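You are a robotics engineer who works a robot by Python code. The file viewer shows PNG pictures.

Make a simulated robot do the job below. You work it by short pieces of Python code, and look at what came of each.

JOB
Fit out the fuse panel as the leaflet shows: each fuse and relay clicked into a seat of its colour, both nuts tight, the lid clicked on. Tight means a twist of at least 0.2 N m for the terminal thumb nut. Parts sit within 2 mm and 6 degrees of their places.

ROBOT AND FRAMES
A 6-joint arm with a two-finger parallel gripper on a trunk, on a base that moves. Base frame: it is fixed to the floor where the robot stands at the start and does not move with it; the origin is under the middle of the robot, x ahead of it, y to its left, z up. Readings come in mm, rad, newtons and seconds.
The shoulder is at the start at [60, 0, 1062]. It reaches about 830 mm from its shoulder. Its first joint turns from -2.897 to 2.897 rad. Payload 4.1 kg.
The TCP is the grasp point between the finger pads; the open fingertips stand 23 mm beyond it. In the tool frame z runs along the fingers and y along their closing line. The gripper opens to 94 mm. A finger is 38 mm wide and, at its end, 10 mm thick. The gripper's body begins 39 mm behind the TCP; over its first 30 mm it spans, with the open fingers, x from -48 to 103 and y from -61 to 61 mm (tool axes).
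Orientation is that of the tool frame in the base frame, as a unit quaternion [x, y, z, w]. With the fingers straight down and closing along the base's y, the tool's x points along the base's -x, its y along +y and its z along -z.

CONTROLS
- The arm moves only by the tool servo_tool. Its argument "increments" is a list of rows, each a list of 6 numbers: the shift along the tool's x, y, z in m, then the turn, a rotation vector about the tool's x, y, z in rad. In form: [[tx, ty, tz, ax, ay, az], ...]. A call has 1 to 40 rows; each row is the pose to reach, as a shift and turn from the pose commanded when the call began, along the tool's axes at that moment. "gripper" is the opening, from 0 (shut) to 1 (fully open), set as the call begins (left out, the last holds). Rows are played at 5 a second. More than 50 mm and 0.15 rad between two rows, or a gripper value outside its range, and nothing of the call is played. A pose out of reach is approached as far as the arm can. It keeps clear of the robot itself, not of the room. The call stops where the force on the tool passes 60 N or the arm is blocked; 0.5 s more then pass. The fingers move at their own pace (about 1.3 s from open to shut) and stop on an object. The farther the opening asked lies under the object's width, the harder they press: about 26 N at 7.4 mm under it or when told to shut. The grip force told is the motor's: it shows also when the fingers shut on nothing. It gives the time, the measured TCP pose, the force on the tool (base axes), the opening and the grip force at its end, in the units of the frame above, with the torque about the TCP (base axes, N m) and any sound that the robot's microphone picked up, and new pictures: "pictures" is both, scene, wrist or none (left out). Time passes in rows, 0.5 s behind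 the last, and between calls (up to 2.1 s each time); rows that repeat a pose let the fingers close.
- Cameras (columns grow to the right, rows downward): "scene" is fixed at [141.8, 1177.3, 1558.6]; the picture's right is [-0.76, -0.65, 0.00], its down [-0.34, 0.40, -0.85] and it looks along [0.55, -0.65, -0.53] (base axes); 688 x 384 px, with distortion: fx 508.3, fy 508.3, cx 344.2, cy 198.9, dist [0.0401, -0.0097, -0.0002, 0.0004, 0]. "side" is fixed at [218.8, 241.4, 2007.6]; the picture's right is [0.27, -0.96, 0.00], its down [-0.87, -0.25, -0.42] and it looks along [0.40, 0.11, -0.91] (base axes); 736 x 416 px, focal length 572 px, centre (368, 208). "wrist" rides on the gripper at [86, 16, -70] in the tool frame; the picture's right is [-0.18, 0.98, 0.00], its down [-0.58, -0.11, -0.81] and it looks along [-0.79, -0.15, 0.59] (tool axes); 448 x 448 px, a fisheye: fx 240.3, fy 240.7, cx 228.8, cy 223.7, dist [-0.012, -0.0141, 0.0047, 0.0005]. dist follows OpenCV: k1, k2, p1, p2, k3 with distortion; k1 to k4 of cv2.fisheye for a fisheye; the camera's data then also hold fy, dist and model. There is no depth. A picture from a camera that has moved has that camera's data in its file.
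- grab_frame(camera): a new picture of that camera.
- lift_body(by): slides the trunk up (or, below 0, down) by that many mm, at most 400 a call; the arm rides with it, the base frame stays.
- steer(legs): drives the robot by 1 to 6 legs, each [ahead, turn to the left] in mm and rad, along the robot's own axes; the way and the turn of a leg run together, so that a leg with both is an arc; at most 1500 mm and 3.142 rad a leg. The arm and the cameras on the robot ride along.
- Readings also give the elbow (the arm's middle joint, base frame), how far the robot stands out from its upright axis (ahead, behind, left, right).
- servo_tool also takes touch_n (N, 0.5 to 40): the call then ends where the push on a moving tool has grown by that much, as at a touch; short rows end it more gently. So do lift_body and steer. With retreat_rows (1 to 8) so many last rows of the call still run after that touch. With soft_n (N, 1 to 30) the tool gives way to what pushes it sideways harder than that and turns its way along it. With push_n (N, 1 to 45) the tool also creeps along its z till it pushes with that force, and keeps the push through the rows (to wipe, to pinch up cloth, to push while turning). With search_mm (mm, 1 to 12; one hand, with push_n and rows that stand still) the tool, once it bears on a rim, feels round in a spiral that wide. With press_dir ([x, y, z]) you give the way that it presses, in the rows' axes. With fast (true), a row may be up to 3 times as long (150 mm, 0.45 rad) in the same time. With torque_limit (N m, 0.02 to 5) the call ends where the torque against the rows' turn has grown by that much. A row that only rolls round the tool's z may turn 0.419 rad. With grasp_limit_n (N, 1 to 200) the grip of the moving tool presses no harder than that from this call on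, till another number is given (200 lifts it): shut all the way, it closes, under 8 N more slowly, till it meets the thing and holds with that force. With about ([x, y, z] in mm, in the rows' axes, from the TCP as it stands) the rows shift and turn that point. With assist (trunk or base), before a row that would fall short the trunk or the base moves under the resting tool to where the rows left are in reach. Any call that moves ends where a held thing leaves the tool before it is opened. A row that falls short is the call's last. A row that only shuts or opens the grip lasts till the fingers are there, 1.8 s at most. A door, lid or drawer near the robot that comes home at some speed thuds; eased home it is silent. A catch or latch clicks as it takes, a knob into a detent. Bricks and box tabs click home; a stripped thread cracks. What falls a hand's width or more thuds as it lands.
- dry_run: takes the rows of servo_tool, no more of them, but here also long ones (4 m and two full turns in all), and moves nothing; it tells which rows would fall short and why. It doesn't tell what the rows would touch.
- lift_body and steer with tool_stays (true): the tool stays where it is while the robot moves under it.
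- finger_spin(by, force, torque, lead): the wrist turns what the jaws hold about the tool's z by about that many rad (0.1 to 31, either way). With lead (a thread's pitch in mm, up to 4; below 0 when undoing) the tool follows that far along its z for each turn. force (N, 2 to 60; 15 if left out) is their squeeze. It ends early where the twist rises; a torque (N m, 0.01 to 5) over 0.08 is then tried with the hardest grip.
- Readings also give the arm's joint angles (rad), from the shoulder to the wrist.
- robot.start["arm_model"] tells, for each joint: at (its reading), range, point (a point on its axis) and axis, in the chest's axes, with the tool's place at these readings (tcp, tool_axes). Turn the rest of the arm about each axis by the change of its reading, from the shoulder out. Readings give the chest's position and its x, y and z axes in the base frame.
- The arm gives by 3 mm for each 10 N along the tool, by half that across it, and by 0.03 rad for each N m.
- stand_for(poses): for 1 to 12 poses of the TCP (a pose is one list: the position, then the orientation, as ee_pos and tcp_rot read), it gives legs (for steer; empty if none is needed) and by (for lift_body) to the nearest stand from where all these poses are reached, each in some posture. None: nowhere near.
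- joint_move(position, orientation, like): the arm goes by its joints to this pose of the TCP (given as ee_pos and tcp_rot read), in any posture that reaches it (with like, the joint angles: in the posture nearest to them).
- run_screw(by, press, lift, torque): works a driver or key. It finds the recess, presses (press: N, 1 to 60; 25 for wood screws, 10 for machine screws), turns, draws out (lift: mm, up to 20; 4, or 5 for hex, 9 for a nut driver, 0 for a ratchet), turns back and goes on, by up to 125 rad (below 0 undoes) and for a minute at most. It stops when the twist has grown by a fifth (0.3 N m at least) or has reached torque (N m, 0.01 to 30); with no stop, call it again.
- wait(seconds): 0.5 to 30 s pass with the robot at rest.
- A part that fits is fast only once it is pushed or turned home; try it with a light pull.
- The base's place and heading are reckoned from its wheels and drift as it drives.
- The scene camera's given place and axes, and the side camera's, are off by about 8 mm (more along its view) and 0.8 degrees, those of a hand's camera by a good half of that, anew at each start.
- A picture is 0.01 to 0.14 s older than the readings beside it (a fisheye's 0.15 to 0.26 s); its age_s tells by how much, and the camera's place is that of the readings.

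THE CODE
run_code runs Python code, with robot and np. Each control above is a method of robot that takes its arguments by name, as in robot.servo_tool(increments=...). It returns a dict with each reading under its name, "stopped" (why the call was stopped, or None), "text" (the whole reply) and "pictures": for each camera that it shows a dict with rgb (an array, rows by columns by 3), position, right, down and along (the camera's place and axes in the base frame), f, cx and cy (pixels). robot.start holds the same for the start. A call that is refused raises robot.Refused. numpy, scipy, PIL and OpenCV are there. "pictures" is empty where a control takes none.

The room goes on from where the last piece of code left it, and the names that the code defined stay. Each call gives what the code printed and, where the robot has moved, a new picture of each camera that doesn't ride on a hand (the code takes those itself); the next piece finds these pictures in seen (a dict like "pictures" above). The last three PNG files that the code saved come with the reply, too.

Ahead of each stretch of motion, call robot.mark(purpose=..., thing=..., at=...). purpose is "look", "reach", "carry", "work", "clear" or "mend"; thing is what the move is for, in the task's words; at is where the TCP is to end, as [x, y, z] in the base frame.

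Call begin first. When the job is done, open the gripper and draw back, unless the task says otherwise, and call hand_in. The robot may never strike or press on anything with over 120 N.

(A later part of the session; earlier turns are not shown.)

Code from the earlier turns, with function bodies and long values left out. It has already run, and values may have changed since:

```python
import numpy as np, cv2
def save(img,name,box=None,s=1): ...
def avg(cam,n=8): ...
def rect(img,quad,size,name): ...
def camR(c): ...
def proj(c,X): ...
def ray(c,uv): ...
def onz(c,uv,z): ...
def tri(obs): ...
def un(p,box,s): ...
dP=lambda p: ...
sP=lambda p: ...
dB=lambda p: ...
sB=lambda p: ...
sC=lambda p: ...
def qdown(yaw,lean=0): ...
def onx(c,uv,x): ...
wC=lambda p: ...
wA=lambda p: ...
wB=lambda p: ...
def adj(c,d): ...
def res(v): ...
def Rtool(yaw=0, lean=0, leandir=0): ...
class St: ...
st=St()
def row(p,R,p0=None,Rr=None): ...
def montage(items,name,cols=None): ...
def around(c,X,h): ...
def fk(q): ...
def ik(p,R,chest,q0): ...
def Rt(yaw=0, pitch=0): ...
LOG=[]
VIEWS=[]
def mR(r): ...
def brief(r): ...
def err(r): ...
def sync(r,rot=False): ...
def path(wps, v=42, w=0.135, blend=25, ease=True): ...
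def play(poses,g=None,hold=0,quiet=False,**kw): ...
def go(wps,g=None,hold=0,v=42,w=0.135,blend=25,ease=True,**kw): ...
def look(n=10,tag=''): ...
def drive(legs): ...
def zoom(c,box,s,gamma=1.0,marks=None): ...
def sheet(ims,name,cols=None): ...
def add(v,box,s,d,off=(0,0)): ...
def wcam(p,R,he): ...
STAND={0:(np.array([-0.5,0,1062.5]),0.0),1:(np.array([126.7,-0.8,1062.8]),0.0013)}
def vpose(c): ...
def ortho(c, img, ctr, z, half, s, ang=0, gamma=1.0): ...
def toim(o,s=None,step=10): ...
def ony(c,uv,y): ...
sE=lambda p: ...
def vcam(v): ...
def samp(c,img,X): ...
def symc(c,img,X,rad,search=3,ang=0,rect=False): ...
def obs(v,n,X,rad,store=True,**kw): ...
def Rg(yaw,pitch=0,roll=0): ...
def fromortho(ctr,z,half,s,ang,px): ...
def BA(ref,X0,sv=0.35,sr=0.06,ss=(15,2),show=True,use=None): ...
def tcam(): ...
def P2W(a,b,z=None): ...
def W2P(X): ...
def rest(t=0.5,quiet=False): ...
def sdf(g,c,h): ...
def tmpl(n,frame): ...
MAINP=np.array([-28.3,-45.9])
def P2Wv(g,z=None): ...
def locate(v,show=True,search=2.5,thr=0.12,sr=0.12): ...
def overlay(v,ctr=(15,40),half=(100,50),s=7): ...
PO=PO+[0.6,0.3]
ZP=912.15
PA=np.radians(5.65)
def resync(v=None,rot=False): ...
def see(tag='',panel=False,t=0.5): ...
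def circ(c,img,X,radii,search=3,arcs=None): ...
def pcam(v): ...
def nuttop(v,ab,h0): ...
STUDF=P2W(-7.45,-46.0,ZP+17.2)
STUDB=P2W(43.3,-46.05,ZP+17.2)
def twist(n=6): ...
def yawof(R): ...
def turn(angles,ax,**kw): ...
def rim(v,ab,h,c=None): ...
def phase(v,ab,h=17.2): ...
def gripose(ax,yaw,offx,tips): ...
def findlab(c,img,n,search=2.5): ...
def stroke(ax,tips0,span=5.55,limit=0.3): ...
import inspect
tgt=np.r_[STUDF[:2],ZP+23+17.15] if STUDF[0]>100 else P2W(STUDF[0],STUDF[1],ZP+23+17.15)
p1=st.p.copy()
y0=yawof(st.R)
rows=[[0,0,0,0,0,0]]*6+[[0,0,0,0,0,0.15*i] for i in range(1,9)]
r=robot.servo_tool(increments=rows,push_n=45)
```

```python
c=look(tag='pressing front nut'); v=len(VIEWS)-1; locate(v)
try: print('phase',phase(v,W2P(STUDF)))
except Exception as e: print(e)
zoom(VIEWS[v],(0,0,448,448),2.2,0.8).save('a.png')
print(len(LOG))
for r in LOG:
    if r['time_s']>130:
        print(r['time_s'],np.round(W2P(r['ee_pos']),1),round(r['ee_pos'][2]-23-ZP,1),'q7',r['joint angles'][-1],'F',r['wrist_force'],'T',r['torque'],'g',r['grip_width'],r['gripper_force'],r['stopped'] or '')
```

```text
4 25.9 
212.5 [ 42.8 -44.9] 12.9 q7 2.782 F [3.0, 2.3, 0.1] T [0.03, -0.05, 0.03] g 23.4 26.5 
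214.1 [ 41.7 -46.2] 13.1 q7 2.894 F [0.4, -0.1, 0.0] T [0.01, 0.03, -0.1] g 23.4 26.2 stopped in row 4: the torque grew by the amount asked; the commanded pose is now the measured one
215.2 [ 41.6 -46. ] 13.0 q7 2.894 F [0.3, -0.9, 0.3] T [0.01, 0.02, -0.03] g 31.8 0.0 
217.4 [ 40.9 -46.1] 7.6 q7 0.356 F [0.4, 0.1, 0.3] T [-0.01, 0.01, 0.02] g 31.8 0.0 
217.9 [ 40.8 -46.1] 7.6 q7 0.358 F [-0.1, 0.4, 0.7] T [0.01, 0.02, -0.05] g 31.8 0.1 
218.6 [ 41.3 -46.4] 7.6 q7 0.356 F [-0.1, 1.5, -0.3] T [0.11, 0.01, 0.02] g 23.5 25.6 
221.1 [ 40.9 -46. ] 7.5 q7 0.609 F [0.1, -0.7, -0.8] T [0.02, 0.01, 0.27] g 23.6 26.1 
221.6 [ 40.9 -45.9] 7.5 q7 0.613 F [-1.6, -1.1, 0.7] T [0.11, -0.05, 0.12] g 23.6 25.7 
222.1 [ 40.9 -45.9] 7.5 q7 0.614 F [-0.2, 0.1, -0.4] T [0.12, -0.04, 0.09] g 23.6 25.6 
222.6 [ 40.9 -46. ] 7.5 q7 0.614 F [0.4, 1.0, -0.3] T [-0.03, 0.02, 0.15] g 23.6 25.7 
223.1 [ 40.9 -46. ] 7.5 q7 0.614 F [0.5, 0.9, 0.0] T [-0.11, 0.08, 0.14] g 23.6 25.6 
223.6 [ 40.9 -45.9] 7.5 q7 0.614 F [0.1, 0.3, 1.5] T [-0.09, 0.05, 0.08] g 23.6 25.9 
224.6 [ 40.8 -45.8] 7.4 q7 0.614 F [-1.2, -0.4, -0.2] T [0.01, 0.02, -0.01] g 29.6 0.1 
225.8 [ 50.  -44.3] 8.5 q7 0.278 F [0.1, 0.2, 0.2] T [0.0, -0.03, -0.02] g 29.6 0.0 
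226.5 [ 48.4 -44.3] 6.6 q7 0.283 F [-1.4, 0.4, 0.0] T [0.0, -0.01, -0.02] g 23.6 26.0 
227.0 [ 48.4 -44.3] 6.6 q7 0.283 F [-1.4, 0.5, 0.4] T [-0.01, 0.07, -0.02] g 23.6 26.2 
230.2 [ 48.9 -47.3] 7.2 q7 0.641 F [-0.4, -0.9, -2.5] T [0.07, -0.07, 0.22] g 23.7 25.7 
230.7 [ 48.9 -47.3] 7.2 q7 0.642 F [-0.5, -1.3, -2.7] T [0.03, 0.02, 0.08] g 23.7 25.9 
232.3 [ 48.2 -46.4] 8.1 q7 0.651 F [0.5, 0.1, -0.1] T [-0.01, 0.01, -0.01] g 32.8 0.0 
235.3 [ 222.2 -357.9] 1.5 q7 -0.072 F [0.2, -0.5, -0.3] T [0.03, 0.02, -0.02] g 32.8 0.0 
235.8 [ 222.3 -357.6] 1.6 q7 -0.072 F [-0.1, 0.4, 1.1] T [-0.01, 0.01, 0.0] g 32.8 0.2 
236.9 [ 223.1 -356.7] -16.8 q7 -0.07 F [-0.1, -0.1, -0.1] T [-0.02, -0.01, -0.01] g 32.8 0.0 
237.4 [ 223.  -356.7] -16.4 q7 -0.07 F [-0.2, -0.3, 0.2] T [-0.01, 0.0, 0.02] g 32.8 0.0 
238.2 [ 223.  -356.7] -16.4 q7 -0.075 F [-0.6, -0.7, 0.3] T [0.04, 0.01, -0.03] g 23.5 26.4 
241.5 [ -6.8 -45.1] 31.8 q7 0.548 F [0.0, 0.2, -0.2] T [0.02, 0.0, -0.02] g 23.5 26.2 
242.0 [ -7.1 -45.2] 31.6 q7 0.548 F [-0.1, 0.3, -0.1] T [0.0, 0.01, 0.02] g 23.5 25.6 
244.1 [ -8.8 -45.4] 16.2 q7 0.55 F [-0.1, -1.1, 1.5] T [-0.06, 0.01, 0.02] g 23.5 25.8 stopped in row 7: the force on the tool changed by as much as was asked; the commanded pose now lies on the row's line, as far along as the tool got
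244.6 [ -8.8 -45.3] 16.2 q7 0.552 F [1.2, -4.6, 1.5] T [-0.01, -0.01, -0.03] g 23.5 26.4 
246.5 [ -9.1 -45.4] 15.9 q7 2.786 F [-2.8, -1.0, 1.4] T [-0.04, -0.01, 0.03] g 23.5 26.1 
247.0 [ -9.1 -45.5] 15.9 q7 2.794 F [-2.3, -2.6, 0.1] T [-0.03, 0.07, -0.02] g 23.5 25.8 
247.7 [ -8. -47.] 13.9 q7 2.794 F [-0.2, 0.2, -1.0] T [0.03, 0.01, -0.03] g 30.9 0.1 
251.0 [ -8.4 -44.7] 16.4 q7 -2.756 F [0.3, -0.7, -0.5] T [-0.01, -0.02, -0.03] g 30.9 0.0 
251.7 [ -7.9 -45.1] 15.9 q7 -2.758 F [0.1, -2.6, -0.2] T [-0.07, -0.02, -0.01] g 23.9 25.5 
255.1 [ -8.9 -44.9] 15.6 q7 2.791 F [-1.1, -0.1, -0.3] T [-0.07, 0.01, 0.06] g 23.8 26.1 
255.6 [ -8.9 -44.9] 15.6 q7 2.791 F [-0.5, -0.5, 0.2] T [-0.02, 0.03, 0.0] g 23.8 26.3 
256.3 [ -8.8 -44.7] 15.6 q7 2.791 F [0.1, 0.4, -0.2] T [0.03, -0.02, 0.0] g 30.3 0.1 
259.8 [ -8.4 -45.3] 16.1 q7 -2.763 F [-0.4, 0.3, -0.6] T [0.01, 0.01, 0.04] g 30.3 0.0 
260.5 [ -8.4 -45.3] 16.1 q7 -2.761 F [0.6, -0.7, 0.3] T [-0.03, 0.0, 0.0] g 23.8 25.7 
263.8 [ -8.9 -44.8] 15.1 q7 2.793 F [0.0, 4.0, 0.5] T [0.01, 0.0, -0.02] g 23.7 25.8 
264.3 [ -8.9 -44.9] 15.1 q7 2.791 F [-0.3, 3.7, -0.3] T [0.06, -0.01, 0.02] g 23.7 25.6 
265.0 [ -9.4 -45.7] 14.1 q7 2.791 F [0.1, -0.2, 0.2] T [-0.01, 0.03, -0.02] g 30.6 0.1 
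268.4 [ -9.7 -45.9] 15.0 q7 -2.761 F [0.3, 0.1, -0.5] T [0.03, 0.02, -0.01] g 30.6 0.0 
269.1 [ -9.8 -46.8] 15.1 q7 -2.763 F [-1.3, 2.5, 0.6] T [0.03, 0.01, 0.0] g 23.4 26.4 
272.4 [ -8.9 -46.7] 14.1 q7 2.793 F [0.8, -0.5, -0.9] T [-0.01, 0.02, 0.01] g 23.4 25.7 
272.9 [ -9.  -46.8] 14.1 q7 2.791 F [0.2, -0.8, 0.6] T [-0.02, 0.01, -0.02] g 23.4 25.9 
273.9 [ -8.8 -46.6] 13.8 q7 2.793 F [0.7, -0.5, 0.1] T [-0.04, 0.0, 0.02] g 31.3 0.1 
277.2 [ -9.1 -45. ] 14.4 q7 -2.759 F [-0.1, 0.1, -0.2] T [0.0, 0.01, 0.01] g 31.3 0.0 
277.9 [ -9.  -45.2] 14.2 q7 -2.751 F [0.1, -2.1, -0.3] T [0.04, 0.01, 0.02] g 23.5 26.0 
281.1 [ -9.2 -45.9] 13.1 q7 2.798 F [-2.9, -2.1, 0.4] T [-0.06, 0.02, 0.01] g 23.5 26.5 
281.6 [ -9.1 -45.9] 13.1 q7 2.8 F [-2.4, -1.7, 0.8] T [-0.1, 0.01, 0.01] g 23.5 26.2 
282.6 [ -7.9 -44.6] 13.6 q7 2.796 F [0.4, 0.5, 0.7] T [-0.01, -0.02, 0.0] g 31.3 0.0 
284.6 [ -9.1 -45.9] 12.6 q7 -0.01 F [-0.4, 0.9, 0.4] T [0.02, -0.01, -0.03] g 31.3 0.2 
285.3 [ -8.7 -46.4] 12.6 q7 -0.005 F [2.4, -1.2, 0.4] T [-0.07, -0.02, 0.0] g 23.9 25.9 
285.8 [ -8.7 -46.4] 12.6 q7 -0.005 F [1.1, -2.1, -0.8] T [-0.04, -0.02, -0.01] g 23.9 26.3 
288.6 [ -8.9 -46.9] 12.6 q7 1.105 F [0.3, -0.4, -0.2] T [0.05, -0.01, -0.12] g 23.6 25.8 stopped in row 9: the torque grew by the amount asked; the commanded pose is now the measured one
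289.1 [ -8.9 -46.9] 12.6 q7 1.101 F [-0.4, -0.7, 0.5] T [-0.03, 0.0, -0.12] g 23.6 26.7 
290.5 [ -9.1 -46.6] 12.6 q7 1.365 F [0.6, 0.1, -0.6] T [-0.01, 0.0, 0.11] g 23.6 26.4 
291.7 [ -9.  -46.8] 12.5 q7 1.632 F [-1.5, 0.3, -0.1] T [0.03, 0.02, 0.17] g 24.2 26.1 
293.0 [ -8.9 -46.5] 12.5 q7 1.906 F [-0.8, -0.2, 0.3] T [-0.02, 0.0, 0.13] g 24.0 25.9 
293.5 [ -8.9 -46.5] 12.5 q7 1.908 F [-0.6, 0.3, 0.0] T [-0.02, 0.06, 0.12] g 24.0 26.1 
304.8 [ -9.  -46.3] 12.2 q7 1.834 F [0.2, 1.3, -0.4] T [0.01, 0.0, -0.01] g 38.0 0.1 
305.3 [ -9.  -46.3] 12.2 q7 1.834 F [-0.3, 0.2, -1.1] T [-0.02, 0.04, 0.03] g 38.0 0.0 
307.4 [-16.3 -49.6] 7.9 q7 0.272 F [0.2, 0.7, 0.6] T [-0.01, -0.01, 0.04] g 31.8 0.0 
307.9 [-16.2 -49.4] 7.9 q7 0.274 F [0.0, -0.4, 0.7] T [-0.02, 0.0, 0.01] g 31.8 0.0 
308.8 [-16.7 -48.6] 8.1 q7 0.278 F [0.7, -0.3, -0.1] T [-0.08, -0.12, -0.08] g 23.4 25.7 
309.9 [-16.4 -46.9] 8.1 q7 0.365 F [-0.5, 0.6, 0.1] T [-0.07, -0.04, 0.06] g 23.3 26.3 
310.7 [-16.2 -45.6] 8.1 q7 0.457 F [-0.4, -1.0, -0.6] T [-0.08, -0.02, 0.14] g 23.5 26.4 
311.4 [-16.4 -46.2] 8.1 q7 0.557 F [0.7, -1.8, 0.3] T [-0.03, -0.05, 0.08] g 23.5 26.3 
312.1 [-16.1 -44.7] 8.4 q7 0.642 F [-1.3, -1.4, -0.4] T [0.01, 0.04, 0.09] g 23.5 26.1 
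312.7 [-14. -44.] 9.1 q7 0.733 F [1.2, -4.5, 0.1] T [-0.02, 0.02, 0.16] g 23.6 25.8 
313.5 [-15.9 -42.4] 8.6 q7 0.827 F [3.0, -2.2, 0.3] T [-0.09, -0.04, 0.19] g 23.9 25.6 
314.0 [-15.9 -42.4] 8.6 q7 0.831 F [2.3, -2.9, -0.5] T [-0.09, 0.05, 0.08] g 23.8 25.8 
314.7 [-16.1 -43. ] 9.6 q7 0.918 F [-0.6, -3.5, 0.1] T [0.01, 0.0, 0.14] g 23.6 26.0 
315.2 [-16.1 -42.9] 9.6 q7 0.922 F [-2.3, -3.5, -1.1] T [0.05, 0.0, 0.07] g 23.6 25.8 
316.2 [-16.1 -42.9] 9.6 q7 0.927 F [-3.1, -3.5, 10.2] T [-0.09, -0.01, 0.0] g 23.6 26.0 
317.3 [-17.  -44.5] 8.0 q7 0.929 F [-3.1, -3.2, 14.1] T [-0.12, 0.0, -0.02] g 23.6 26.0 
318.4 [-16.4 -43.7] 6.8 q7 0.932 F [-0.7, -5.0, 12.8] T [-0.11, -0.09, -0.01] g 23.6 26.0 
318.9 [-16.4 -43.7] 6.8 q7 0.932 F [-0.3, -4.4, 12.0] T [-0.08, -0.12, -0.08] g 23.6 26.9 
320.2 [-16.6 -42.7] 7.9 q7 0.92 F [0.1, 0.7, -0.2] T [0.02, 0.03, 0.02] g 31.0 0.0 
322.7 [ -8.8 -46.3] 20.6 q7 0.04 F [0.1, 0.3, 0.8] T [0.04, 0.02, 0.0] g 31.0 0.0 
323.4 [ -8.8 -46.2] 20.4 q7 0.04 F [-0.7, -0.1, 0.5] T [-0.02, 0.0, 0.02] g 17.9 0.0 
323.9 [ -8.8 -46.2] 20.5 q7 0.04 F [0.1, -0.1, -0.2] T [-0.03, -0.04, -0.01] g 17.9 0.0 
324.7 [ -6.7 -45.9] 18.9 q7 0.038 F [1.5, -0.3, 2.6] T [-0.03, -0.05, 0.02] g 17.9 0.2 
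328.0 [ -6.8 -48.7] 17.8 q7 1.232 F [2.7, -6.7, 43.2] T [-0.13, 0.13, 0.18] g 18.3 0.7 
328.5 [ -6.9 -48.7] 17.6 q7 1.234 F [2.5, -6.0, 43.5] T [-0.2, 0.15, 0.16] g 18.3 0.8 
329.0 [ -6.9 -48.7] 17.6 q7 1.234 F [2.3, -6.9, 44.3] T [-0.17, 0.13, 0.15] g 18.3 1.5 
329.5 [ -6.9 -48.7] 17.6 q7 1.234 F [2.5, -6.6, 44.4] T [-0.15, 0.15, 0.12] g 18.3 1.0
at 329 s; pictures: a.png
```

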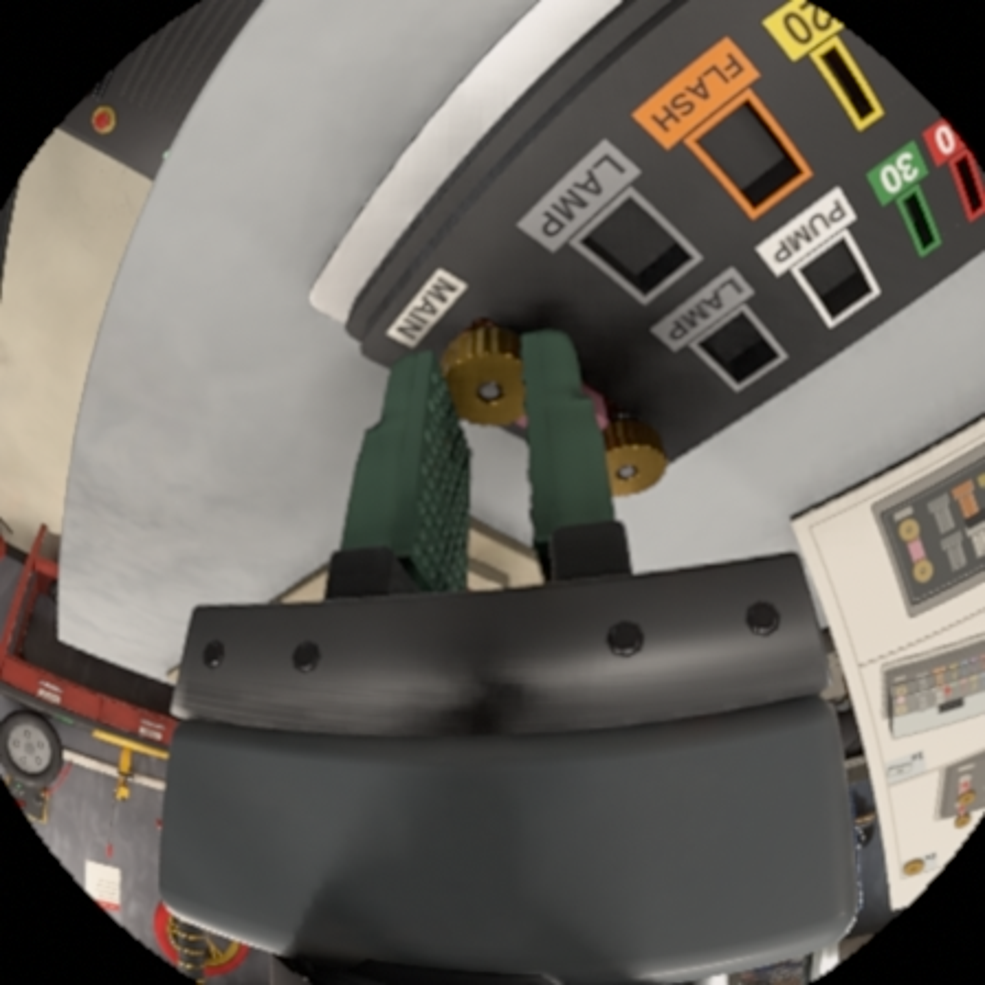

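```python
for v in range(40,len(VIEWS)):
    V=VIEWS[v]
    if 'pose' not in V: print(v,V['tag'],'-'); continue
    p,R=V['pose']
    out=[]
    for S in (STUDF,STUDB):
        try: out.append(phase(v,W2P(S)))
        except Exception as e: out.append(None)
    print(v,V['tag'],np.round(W2P(p),1),round(p[2]-23-ZP,1),round(np.degrees(yawof(R)-PA),1),V['gw'],out)
for r in LOG:
    if 150<r['time_s']<213:
        print(r['time_s'],round(r['ee_pos'][2]-23-ZP,1),'q7',r['joint angles'][-1],'T',r['torque'][2],'g',r['grip_width'],r['gripper_force'],(r['stopped'] or '')[:150])
for r in LOG:
    if 'rolled' in r['text'] or 'spin' in r['text']: print(r['text'][-420:]); print('--')
```

```text
40 n1 straddle [ 41.5 -46. ] 8.1 6.8 31.8 [(np.float64(0.65), np.float64(5.1)), (np.float64(2.44), np.float64(5.2))]
41 n1 tight [ 41.5 -45.8] 8.0 -7.7 23.6 [(np.float64(0.58), np.float64(-5.1)), (np.float64(3.42), np.float64(6.8))]
42 n1 regrip2 [ 49.6 -44.9] 8.1 10.9 23.6 [(np.float64(0.59), np.float64(-0.2)), (np.float64(2.78), np.float64(4.2))]
43 n1 turn2 [ 49.7 -47. ] 8.1 -9.9 23.7 [(np.float64(0.49), np.float64(-1.7)), (np.float64(1.93), np.float64(4.2))]
44 pre nut2 -
45 at nut2 -
46 grip nut2 -
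47 hover n2 [ -6.7 -45.1] 31.9 -0.5 23.5 [(np.float64(0.44), np.float64(4.4)), (np.float64(1.63), np.float64(4.9))]
48 n2 touch [ -7.7 -45.7] 15.4 -0.4 23.5 [(np.float64(0.88), np.float64(0.1)), (np.float64(0.71), np.float64(6.8))]
49 n2 first stroke [ -7.3 -46. ] 14.8 -129.2 23.5 [(np.float64(3.25), np.float64(5.5)), (np.float64(2.86), np.float64(-4.0))]
50 n2 s1 [ -6.7 -45.3] 14.8 -129.0 23.8 [(np.float64(4.37), np.float64(2.2)), (np.float64(4.49), np.float64(-3.3))]
51 n2 s [ -6.7 -45.3] 14.3 -129.2 23.7 [(np.float64(0.6), np.float64(-1.2)), (np.float64(3.48), np.float64(-3.6))]
52 n2 s [ -7.6 -46.4] 13.7 -128.9 23.4 [(np.float64(2.36), np.float64(-3.6)), (np.float64(3.12), np.float64(-3.1))]
53 n2 s4 [ -7.4 -46.2] 13.4 -129.3 23.5 [(np.float64(0.64), np.float64(6.1)), (np.float64(3.46), np.float64(-3.4))]
54 n2 regrip [ -8.  -45.9] 13.2 31.2 23.9 [(np.float64(0.68), np.float64(-1.8)), (np.float64(0.89), np.float64(-4.7))]
55 n2 turn [ -7.8 -45.7] 12.7 -32.3 23.6 [(np.float64(0.95), np.float64(5.8)), (np.float64(0.59), np.float64(6.8))]
56 n2 final [ -7.4 -45.3] 12.7 -78.4 24.0 [(np.float64(2.92), np.float64(-6.2)), (np.float64(2.77), np.float64(3.8))]
57 n2 check [ -7.6 -45.1] 12.4 -74.6 38.0 [(np.float64(3.73), np.float64(7.5)), (np.float64(2.84), np.float64(3.6))]
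58 n2 deep [-15.6 -49.1] 7.8 14.9 31.8 [(np.float64(0.3), np.float64(5.6)), (np.float64(0.45), np.float64(-6.3))]
59 n2 deep end [-15.4 -43.6] 8.7 -15.7 23.8 [(np.float64(1.31), np.float64(1.8)), (np.float64(1.36), np.float64(-6.2))]
60 n2 deep end2 [-15.4 -42.8] 8.6 -21.0 23.6 [(np.float64(0.69), np.float64(0.8)), (np.float64(0.75), np.float64(3.6))]
61 n2 push [-15.3 -42.8] 6.6 -21.2 23.6 [(np.float64(0.55), np.float64(-0.8)), (np.float64(0.67), np.float64(2.3))]
62 n2 top hover [ -8.3 -45.8] 21.6 28.3 17.9 [(np.float64(0.61), np.float64(-3.9)), (np.float64(1.15), np.float64(-4.8))]
63 pressing front nut [ -5.6 -47.1] 17.1 -39.9 18.3 [(np.float64(1.74), np.float64(-4.9)), (np.float64(2.24), np.float64(5.5))]
199.7 11.2 q7 1.274 T 0.02 g 38.2 0.1 
200.2 11.2 q7 1.274 T 0.02 g 38.2 0.0 
200.7 12.1 q7 1.274 T -0.04 g 38.2 0.0 
201.7 13.4 q7 1.285 T 0.02 g 23.7 26.4 
202.2 13.4 q7 1.285 T 0.02 g 23.7 26.3 
207.9 12.9 q7 2.782 T 0.05 g 23.4 26.3 
208.4 12.9 q7 2.782 T 0.1 g 23.4 25.9 
208.9 12.9 q7 2.782 T 0.04 g 23.4 26.2 
209.4 12.9 q7 2.782 T 0.08 g 23.4 25.5 
209.9 12.9 q7 2.784 T 0.04 g 23.4 26.2 
210.5 12.9 q7 2.782 T 0.0 g 23.4 26.5 
211.0 12.9 q7 2.782 T 0.05 g 23.4 26.2 
211.5 12.9 q7 2.782 T 0.01 g 23.4 26.0 
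212.0 12.9 q7 2.782 T 0.05 g 23.4 25.9 
212.5 12.9 q7 2.782 T 0.03 g 23.4 26.5 
-0.01, 0.0]
grip_width: 37.8
gripper_force: 0.2
joint angles: [-0.59, 0.478, 0.0, 1.822, -0.01, 0.853, 2.135]
elbow: [351.5, 427.9, 1324.8]
trunk travel left (down, up): [-492.0, 98.0]
robot x, y, heading: [145.4, 331.2, -0.009]
stands out: [492.0, 259.0, 366.0, 268.0]
chest position: [145.1, 330.3, 1061.9]
chest axes: [[1.0, -0.0068, 0.0], [0.0068, 1.0, -0.0001], [0.0, 0.0001, 1.0]]
fingers rolled: 12.008
strokes: 5
--
0.02, 0.02]
grip_width: 38.2
gripper_force: 0.1
joint angles: [-0.585, 0.48, 0.0, 1.826, 0.005, 0.845, 1.274]
elbow: [354.5, 424.6, 1325.3]
trunk travel left (down, up): [-492.0, 98.0]
robot x, y, heading: [145.4, 331.2, -0.009]
stands out: [492.0, 259.0, 345.0, 268.0]
chest position: [145.1, 330.3, 1061.9]
chest axes: [[1.0, -0.0069, 0.0], [0.0069, 1.0, -0.0001], [0.0, 0.0001, 1.0]]
fingers rolled: 17.994
strokes: 7
--
 0.0, -0.01]
grip_width: 38.0
gripper_force: 0.1
joint angles: [-0.644, 0.36, 0.0, 2.014, 0.009, 0.766, 1.834]
elbow: [321.3, 416.0, 1339.3]
trunk travel left (down, up): [-492.0, 98.0]
robot x, y, heading: [145.4, 331.2, -0.009]
stands out: [440.0, 259.0, 357.0, 268.0]
chest position: [145.1, 330.3, 1061.9]
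chest axes: [[1.0, -0.0069, 0.0], [0.0069, 1.0, -0.0001], [0.0, 0.0001, 1.0]]
fingers rolled: 0.995
strokes: 2
--
at 329 s; pictures: none, as the robot has not moved
```

```python
for r in LOG:
    if 'fingers rolled' in r['text']: print(r['time_s'],r['stopped'],[k for k in r if k not in ('text',)][-8:]); print(r['text'][:300]); print('--')
ims=[]
for v in (55,56,57,58,60,61,62,63):
    o=ortho(pcam(v),VIEWS[v]['rgb'],STUDF,ZP+17.15,16,9,PA,1.0)
    g=o[...,:2].mean(2); m=np.percentile(g[90:200,90:200],[2,99]); o=np.clip((o-0.5*m[0])/(1.15*m[1]-0.5*m[0]),0,1)*255
    ims.append(toim(o))
sheet(ims,'a.png',4)
```

```text
131.0 None ['trunk travel left (down, up)', 'robot x, y, heading', 'stands out', 'chest position', 'chest axes', 'fingers rolled', 'strokes', 'pictures']
time_s: 131.0
ee_pos: [580.0, 576.1, 948.0]
tcp_rot: [0.698, 0.717, -0.007, 0.002]
wrist_force: [-0.2, -0.6, 0.1]
mean force: [-0.14, -0.38, -0.05]
torque: [-0.04, -0.01, 0.0]
grip_width: 37.8
gripper_force: 0.2
joint angles: [-0.59, 0.478, 0.0, 1.822, -0.01, 0.853, 2.135]
elbow: [351.5, 427.9, 1324
--
199.7 None ['trunk travel left (down, up)', 'robot x, y, heading', 'stands out', 'chest position', 'chest axes', 'fingers rolled', 'strokes', 'pictures']
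time_s: 199.7
ee_pos: [580.7, 577.4, 946.4]
tcp_rot: [0.344, 0.939, -0.002, -0.004]
wrist_force: [-0.1, 1.4, -0.4]
mean force: [-0.18, 0.08, 0.14]
torque: [0.0, 0.02, 0.02]
grip_width: 38.2
gripper_force: 0.1
joint angles: [-0.585, 0.48, 0.0, 1.826, 0.005, 0.845, 1.274]
elbow: [354.5, 424.6, 1325.3]
--
304.8 None ['trunk travel left (down, up)', 'robot x, y, heading', 'stands out', 'chest position', 'chest axes', 'fingers rolled', 'strokes', 'pictures']
time_s: 304.8
ee_pos: [528.7, 571.1, 947.4]
tcp_rot: [0.566, 0.824, 0.002, -0.003]
wrist_force: [0.2, 1.3, -0.4]
mean force: [0.09, 0.02, -0.06]
torque: [0.01, 0.0, -0.01]
grip_width: 38.0
gripper_force: 0.1
joint angles: [-0.644, 0.36, 0.0, 2.014, 0.009, 0.766, 1.834]
elbow: [321.3, 416.0, 1339.3]

--
at 329 s; pictures: a.png
```

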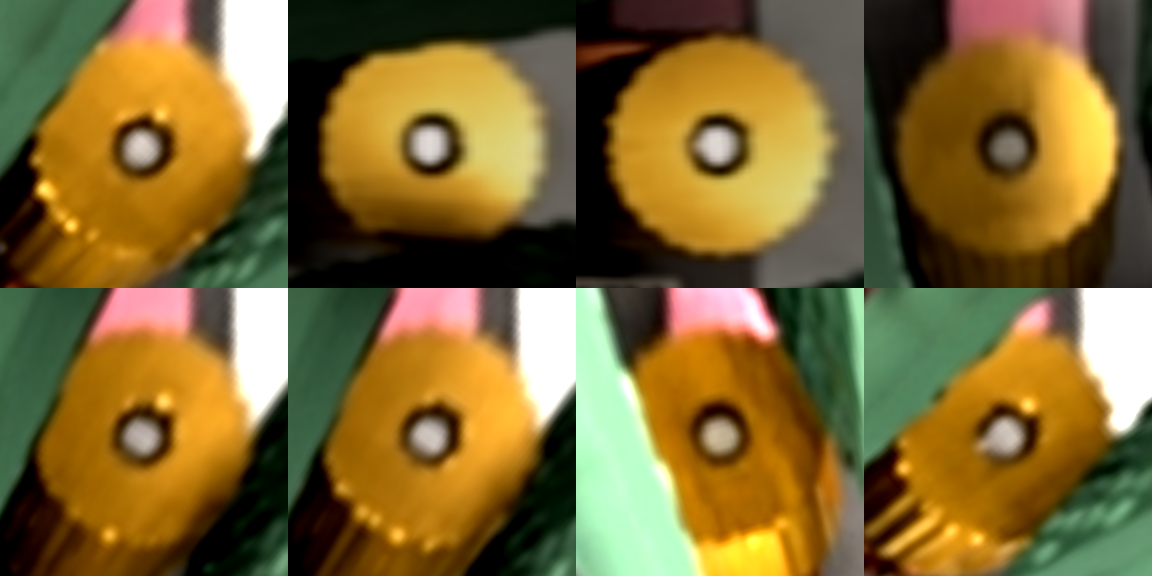

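```python
from scipy.ndimage import gaussian_filter, binary_erosion
def grain(v,S,h=17.15,show=True):
    c=pcam(v); img=VIEWS[v]['rgb']
    ctr,_=circ(c,img,np.r_[S[:2],ZP+h],(12,3.2),1.2)
    s=9;o=ortho(c,img,ctr,ZP+h,14,s,PA,1.0); n=o.shape[0]
    yy,xx=np.mgrid[:n,:n]; rr=np.hypot(xx-n/2+.5,yy-n/2+.5)/s
    m=(rr>4.8)&(rr<10.6)&binary_erosion(o[...,0]>o[...,1]*1.05,iterations=10)
    g=np.log(o[...,:2].mean(2)+1); w=m.astype(float)
    lo=gaussian_filter(g*w,9)/np.maximum(gaussian_filter(w,9),1e-3); hp=(g-lo)*w
    lo2=gaussian_filter(hp,6)/np.maximum(gaussian_filter(w,6),1e-3); hp=(hp-lo2)*w
    sc=[]
    angs=np.arange(0,180,2)
    for a in angs:
        t=((xx*np.sin(np.radians(a))+yy*np.cos(np.radians(a)))[m]/2).astype(int); t-=t.min()
        S1=np.bincount(t,hp[m]); N=np.bincount(t); sc.append((S1**2/np.maximum(N,1)).sum()/(hp[m]**2).sum())
    sc=np.array(sc); i=int(np.argmax(sc))
    return angs[i],round(float(sc[i]),2),toim(np.repeat((128+hp/np.std(hp[m])*45)[...,None],3,2))
ims=[]
for v in range(52,64):
    a,q,im=grain(v,STUDF); ims.append(im); print(v,VIEWS[v]['tag'],a,q)
sheet(ims,'a.png',4)
```

```text
52 n2 s 138 0.17
53 n2 s4 138 0.18
54 n2 regrip 114 0.24
55 n2 turn 40 0.17
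56 n2 final 176 0.7
57 n2 check 0 0.23
58 n2 deep 94 0.17
59 n2 deep end 60 0.42
60 n2 deep end2 46 0.36
61 n2 push 44 0.35
62 n2 top hover 118 0.31
63 pressing front nut 32 0.23
at 329 s; pictures: a.png
```

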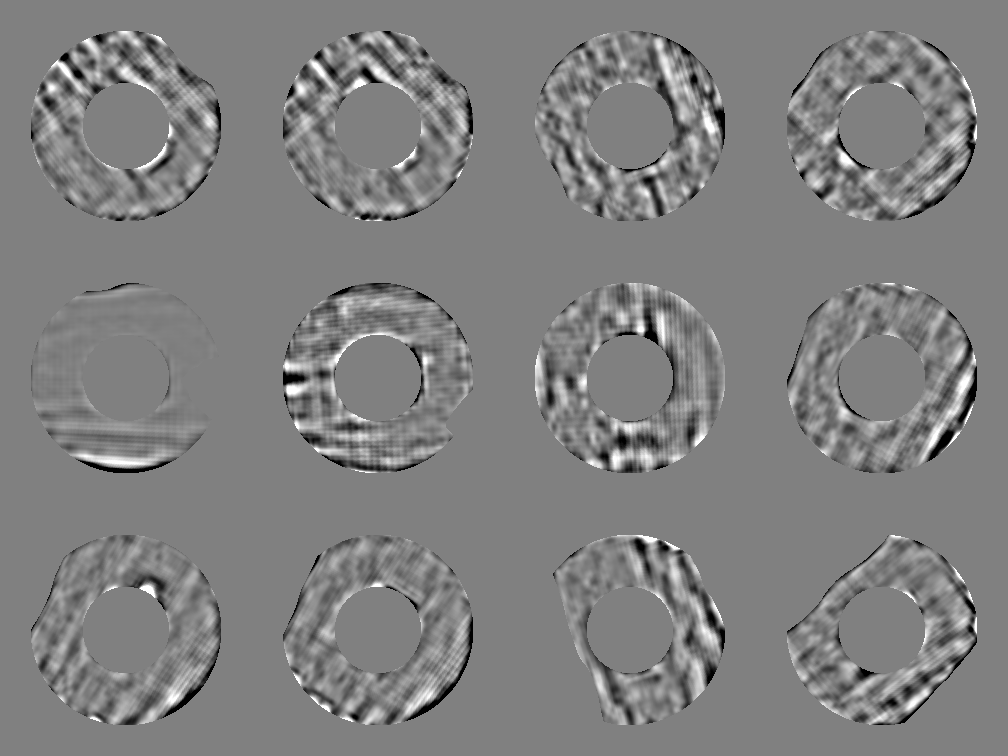

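```python
st.p=np.array([st.p[0],st.p[1],939.1])
yw=PA+np.radians(3); R=Rt(yw)
tg=np.r_[STUDF[:2],ZP+23+9.5]+R[:,1]*31
robot.mark(purpose='reach',thing='terminal thumb nut',at=[float(x) for x in tg])
r=play([(st.p+[0,0,10],st.R),(st.p+[0,0,21],st.R)])
dz=r['ee_pos'][2]-st.p[2]; print('dz',dz)
r=go([(np.r_[tg[:2],ZP+23+23],R)],g=94.2,hold=2,v=20)
v=see('thumb front hover',True); print(st.last['grip_width'])
zoom(VIEWS[v],(0,0,448,448),2.2,0.8).save('a.png')
```

```text
time_s: 330.3 | ee_pos: [528.6, 572.3, 954.4] | wrist_force: [-0.1, 0.7, 0.1] | torque: [0.02, 0.0, 0.03] | grip_width: 17.9 | gripper_force: 0.0 | joint angles: [-0.644, 0.347, 0.0, 2.005, 0.0, 0.791, 1.239] | joints allow a turn about the tool's z of: [1.745, -4.189] | robot x, y, heading: [145.4, 331.2, -0.007]
   err [-1.53  0.7  -5.7 ] [-0.15  0.29  0.13]
dz -5.7000000000000455
time_s: 332.4 | ee_pos: [525.2, 603.4, 952.2] | wrist_force: [-0.4, -0.6, 0.1] | mean force: [-0.24, 0.21, -0.69] | torque: [-0.02, 0.01, -0.02] | grip_width: 94.0 | gripper_force: 0.0 | joint angles: [-0.709, 0.393, 0.0, 1.946, 0.005, 0.806, 0.548] | joints allow a turn about the tool's z of: [2.443, -3.491] | robot x, y, heading: [145.4, 331.2, -0.009]
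   err [-0.35  1.16 -5.95] [-0.01  0.11 -0.16]
view 64 thumb front hover cam in tool [ 86.8   14.89 -70.22]
view 64 n 9 rms px 0.13 vs FK [ 0.38  0.1  -0.21] [ 0.12 -0.08 -0.05] pos [525.43 602.82 951.84] vs cmd [-0.12  0.59 -6.31] [ 0.15  0.2  -0.17]
94.0
at 333 s; pictures: scene, side, a.png
```

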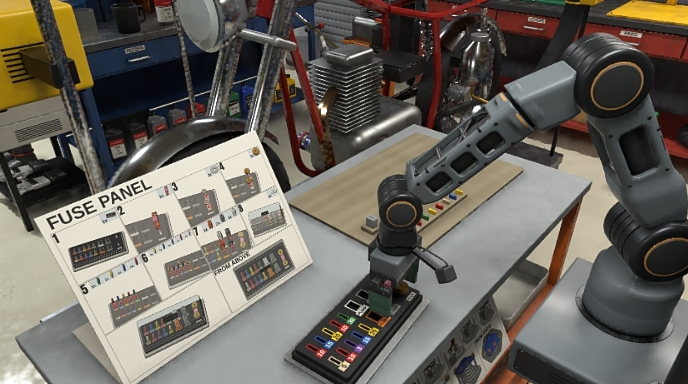

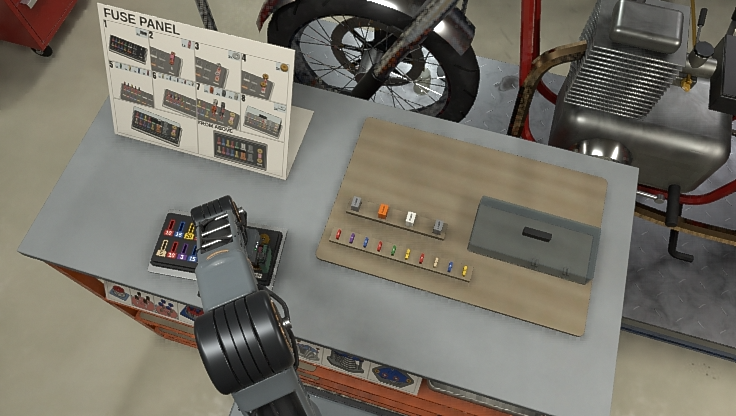

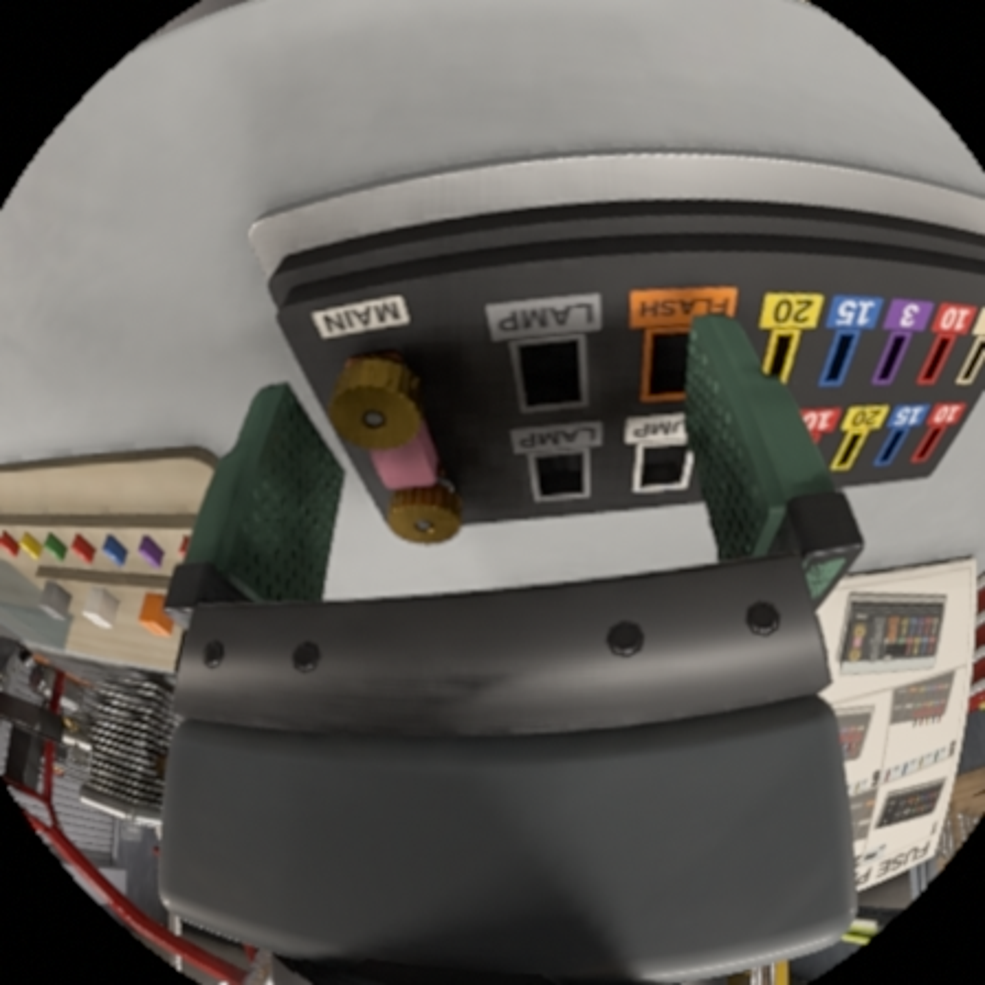

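```python
resync()
R=st.R.copy(); robot.mark(purpose='work',thing='terminal thumb nut',at=[float(x) for x in tg+R[:,1]*4])
r=play([(np.r_[tg[:2],st.p[2]-4],R),(tg+R[:,1]*1,R),(tg+R[:,1]*4,R),(tg+R[:,1]*7,R),(tg+R[:,1]*9.5,R)],hold=2)
print(R.T@np.array(r['mean force']))
c=look(tag='thumb front press'); v=len(VIEWS)-1; locate(v)
p,Rr=VIEWS[v]['pose']; print('stud in tool',Rr.T@(np.r_[STUDF[:2],ZP+13]-p),'tips',(p+Rr@[0,-47,23])[2]-ZP)
zoom(VIEWS[v],(0,0,448,448),2.2,0.8).save('a.png')
```

```text
time_s: 334.5 | ee_pos: [523.9, 606.3, 945.1] | wrist_force: [3.0, -13.5, 0.4] | mean force: [1.29, -11.46, -1.68] | torque: [-0.18, -0.01, 0.05] | grip_width: 94.1 | gripper_force: 0.1 | joint angles: [-0.723, 0.417, 0.0, 1.936, -0.002, 0.798, 0.569] | joints allow a turn about the tool's z of: [2.443, -3.491] | robot x, y, heading: [145.4, 331.2, -0.01]
   err [-0.22 -5.33  0.45] [-0.38  0.43 -0.16]
[  0.45 -11.52   1.68]
view 65 thumb front press cam in tool [ 85.07  16.88 -69.98]
view 65 n 8 rms px 0.05 vs FK [ 1.08 -1.64 -0.33] [ 0.17 -0.02 -0.18] pos [524.8  606.54 944.24] vs cmd [ 0.67 -5.09 -0.41] [-0.24  0.33 -0.3 ]
stud in tool [ -0.41 -35.3   19.21] tips 9.251689614252427
at 335 s; pictures: scene, side, a.png
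```

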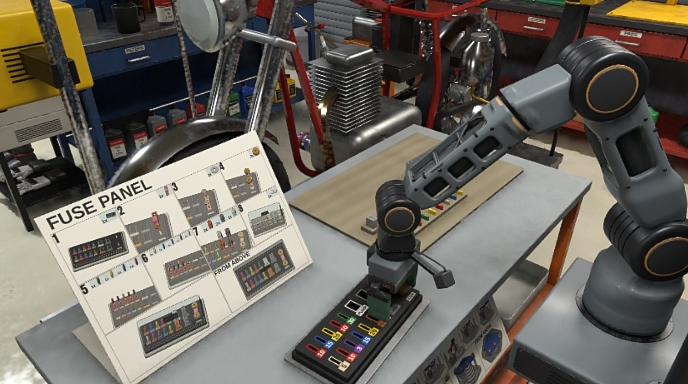

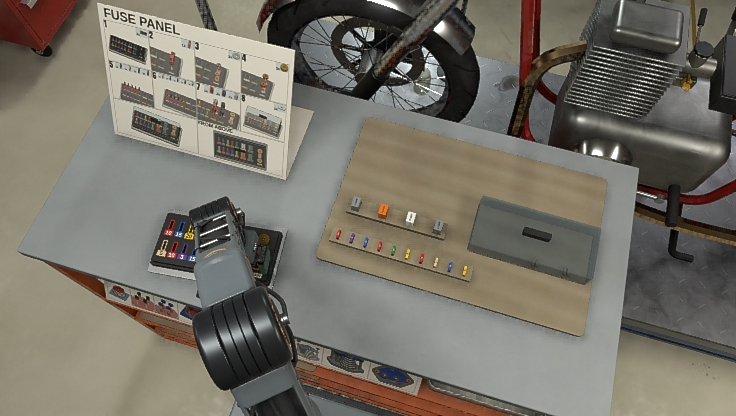

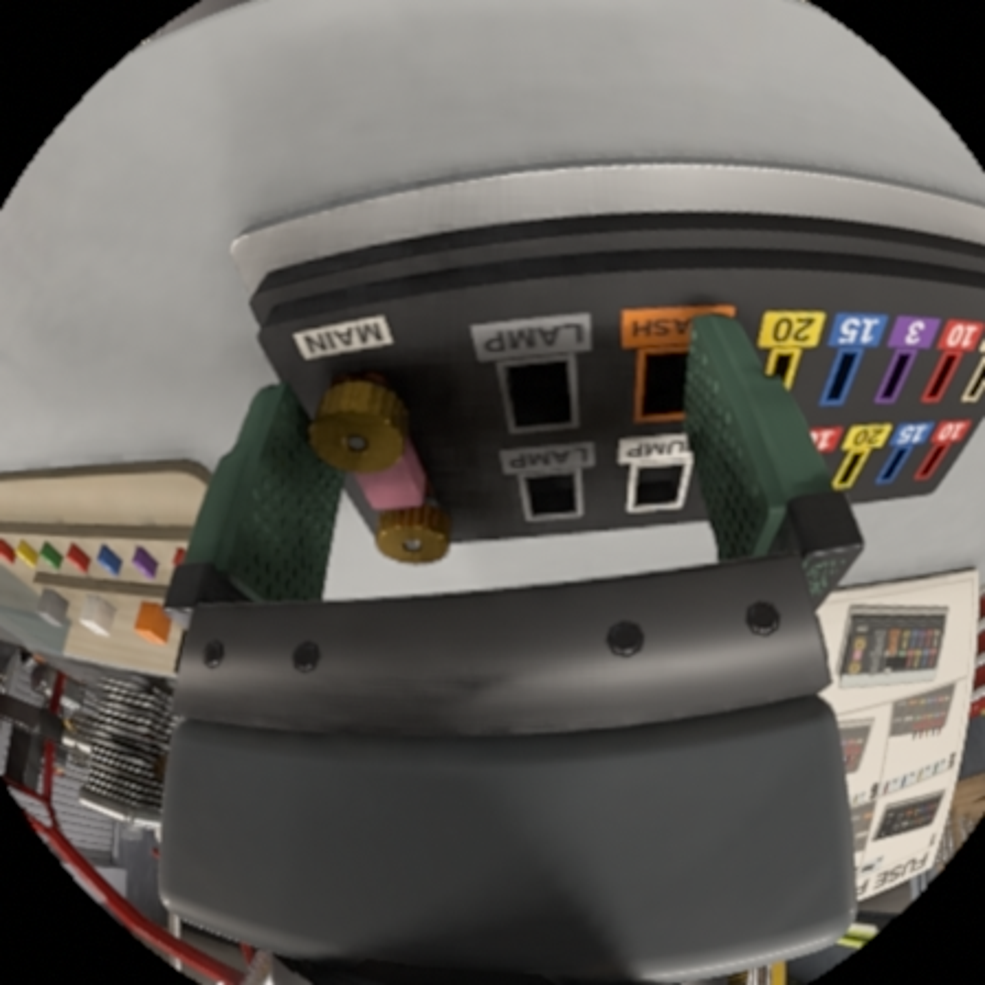

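```python
def thumb(S,yaw,sx,sy,tips=9.5):
    R=Rt(yaw); return (np.r_[S[:2],ZP+23+tips]-R@[sx,sy,0],R)
def studtq(S,n=1):
    r=st.last; c=look(n=5,tag='thumb'); v=len(VIEWS)-1; locate(v,show=False,search=4); p,Rr=VIEWS[v].get('pose') or vpose(VIEWS[v])
    F=np.array(r.get('mean force') or r['wrist_force']); d=(p-S)/1000
    print('F tool',Rr.T@F,'stud in tool',Rr.T@(np.r_[S[:2],ZP+13]-p),'twist',r['torque'][2]+d[0]*F[1]-d[1]*F[0],'(single)',r['torque'][2]+d[0]*r['wrist_force'][1]-d[1]*r['wrist_force'][0],'yaw',np.degrees(yawof(Rr)-PA))
y0=yawof(st.R)
r=play([thumb(STUDF,y0,0,-45),thumb(STUDF,y0,-1,-49.5),thumb(STUDF,y0-0.03,-4,-53),thumb(STUDF,y0-0.08,-8,-53.5),thumb(STUDF,y0-0.16,-9,-53.5),thumb(STUDF,y0-0.24,-9,-53.5)])
studtq(STUDF)
```

```text
time_s: 336.2 | ee_pos: [524.9, 621.4, 944.4] | wrist_force: [1.4, -14.9, 0.2] | torque: [-0.29, -0.02, 0.1] | grip_width: 94.1 | gripper_force: 0.3 | joint angles: [-0.745, 0.445, 0.0, 1.892, -0.01, 0.815, 0.838] | joints allow a turn about the tool's z of: [2.094, -3.84] | robot x, y, heading: [145.4, 331.2, -0.009]
   err [-1.11 -4.28 -0.25] [-0.8   0.15 -0.06]
view 66 thumb cam in tool [ 85.4   15.19 -71.2 ]
too few labels []
F tool [ -2.77 -14.71  -0.02] stud in tool [ -8.7  -49.13  19.72] twist 0.0905585818251032 (single) 0.0905585818251032 yaw -10.962116009607893
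at 336 s; pictures: scene, side
```

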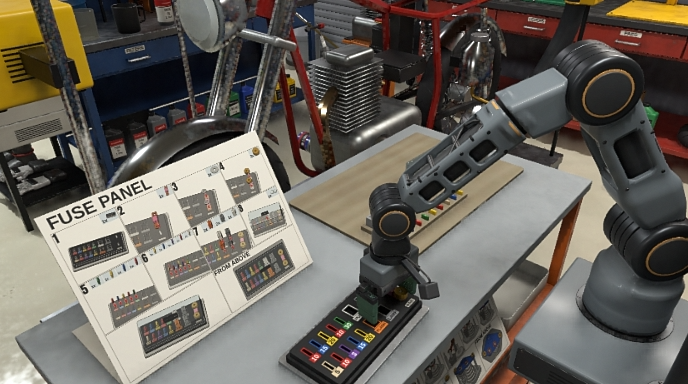

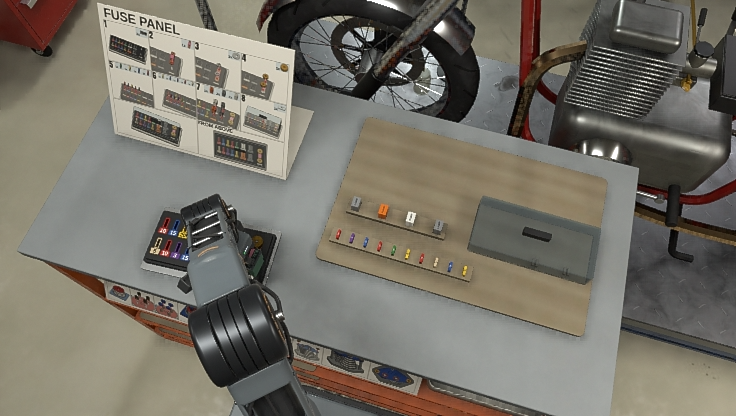

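```python
v=66
c=vcam(v)
o=ortho(c,VIEWS[v]['rgb'],P2W(15,30),ZP,(120,60),4.5,PA,0.8)
toim(o,4.5).save('b.png')
zoom(VIEWS[v],(0,0,448,448),2.2,0.8).save('a.png')
print(MAINP, STAND)
```

```text
[-28.3 -45.9] {0: (array([  -0.5,    0. , 1062.5]), 0.0), 1: (array([ 126.7,   -0.8, 1062.8]), 0.0013), 2: (array([ 113. ,  329.5, 1062.5]), -0.0367), 3: (array([ 145. ,  331.4, 1062.5]), -0.0065)}
at 336 s; pictures: b.png, a.png
```

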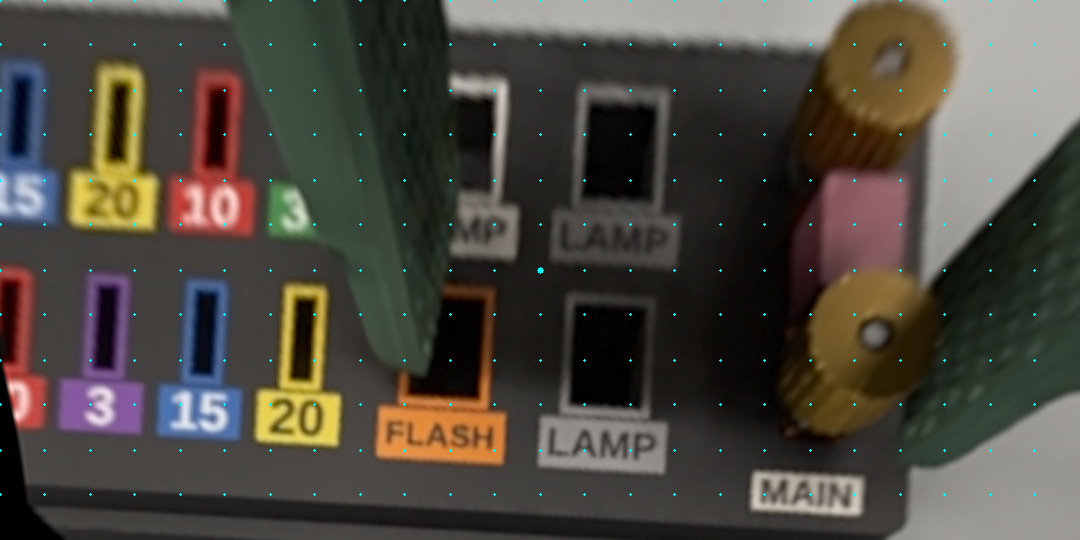

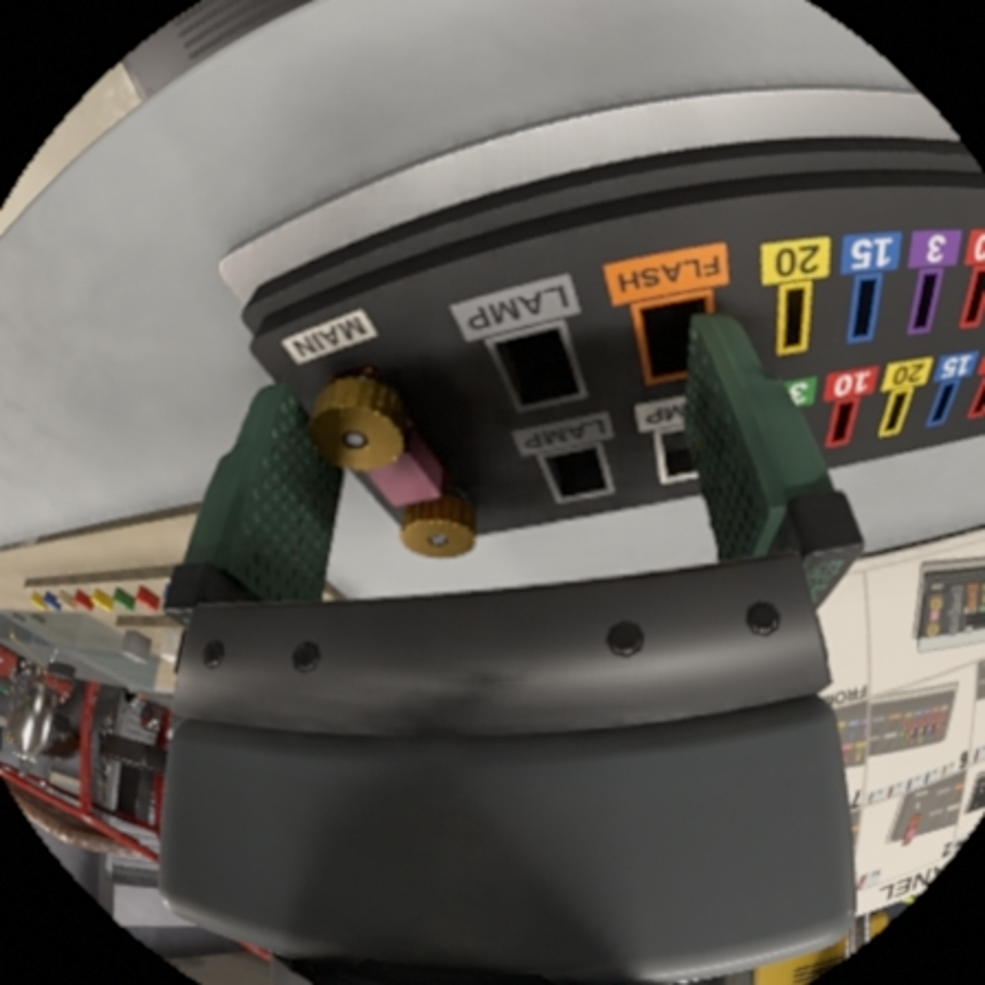

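```python
PO_OLD,PA_OLD=PO.copy(),PA
aF,aB=W2P(STUDF),W2P(STUDB)
PO=P2W(-3.4,15.1)[:2]; PA=PA-np.radians(3.0)
def refit(v,it=2):
    global PO,PA,STUDF,STUDB
    for i in range(it):
        if locate(v,show=False,search=3.3,sr=0.4) is None: return
        (p,R),(pf,Rf)=VIEWS[v]['pose'],vpose(VIEWS[v])
        dy=yawof(Rf)-yawof(R); c,s=np.cos(dy),np.sin(dy)
        F=VIEWS[v]['F']; A=np.array([o[0] for o in F.values()]); B=np.array([onz(vcam(v),o[1],ZP)[:2] for o in F.values()])
        a0,b0=A.mean(0),B.mean(0); A0,B0=A-a0,B-b0
        PA=float(np.arctan2((A0[:,0]*B0[:,1]-A0[:,1]*B0[:,0]).sum(),(A0*B0).sum())); c,s=np.cos(PA),np.sin(PA)
        PO=b0-np.array([[c,-s],[s,c]])@a0
    STUDF,STUDB=P2W(*aF,ZP+17.2),P2W(*aB,ZP+17.2)
    print('panel',PO,np.degrees(PA),'moved',PO-PO_OLD,np.degrees(PA-PA_OLD)); locate(v)
refit(66)
Rp=Rt(PA); R=st.R.copy()
yw=PA+np.radians(25); tg=np.r_[STUDF[:2],ZP+23+24]
robot.mark(purpose='mend',thing='terminal thumb nut',at=[float(x) for x in tg])
p0=st.p.copy()
r=play([(p0-R[:,1]*4.5,R),(p0-R[:,1]*8+[0,0,3],R),(p0-R[:,1]*10+[0,0,14],R)],quiet=True)
r=go([(tg,Rt(yw))],g=18,v=14,hold=1)
v=see('front top hover'); refit(v)
zoom(VIEWS[v],(0,0,448,448),2.2,0.8).save('a.png')
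```

```text
panel [527.66 632.35] 2.394275423779278 moved [-5.44 14.25] -3.255724576220723
view 66 n 10 rms px 0.07 vs FK [-0.18 -0.21  0.13] [ 0.08 -0.06  0.07] pos [525.97 621.34 944.39] vs cmd [-0.04 -4.34 -0.26] [-0.63  0.1  -0.14]
time_s: 338.9 | ee_pos: [521.5, 585.7, 959.8] | wrist_force: [-0.5, 0.3, 0.2] | torque: [0.02, 0.01, 0.02] | grip_width: 17.7 | gripper_force: 0.1 | joint angles: [-0.682, 0.342, 0.0, 1.997, 0.007, 0.803, 0.197] | joints allow a turn about the tool's z of: [2.793, -3.142] | robot x, y, heading: [145.4, 331.2, -0.009]
   err [-0.64 -0.38  0.65] [ 0.08  0.14 -0.32]
view 67 front top hover cam in tool [ 85.44  14.92 -69.64]
FK [522.47 585.61 960.03] vs cmd [ 0.33 -0.48  0.88] [ 0.22  0.06 -0.24] ee [-0.14 -0.48  0.45] F [0.21, 0.43, 0.22]
panel [527.9  632.33] 3.181558248537229 moved [-5.2  14.23] -2.468441751462772
view 67 n 7 rms px 0.08 vs FK [ 0.33  0.44 -0.57] [ 0.03 -0.05 -0.01] pos [522.8  586.05 959.46] vs cmd [ 0.66 -0.03  0.31] [ 0.24  0.01 -0.25]
at 339 s; pictures: scene, side, a.png
```

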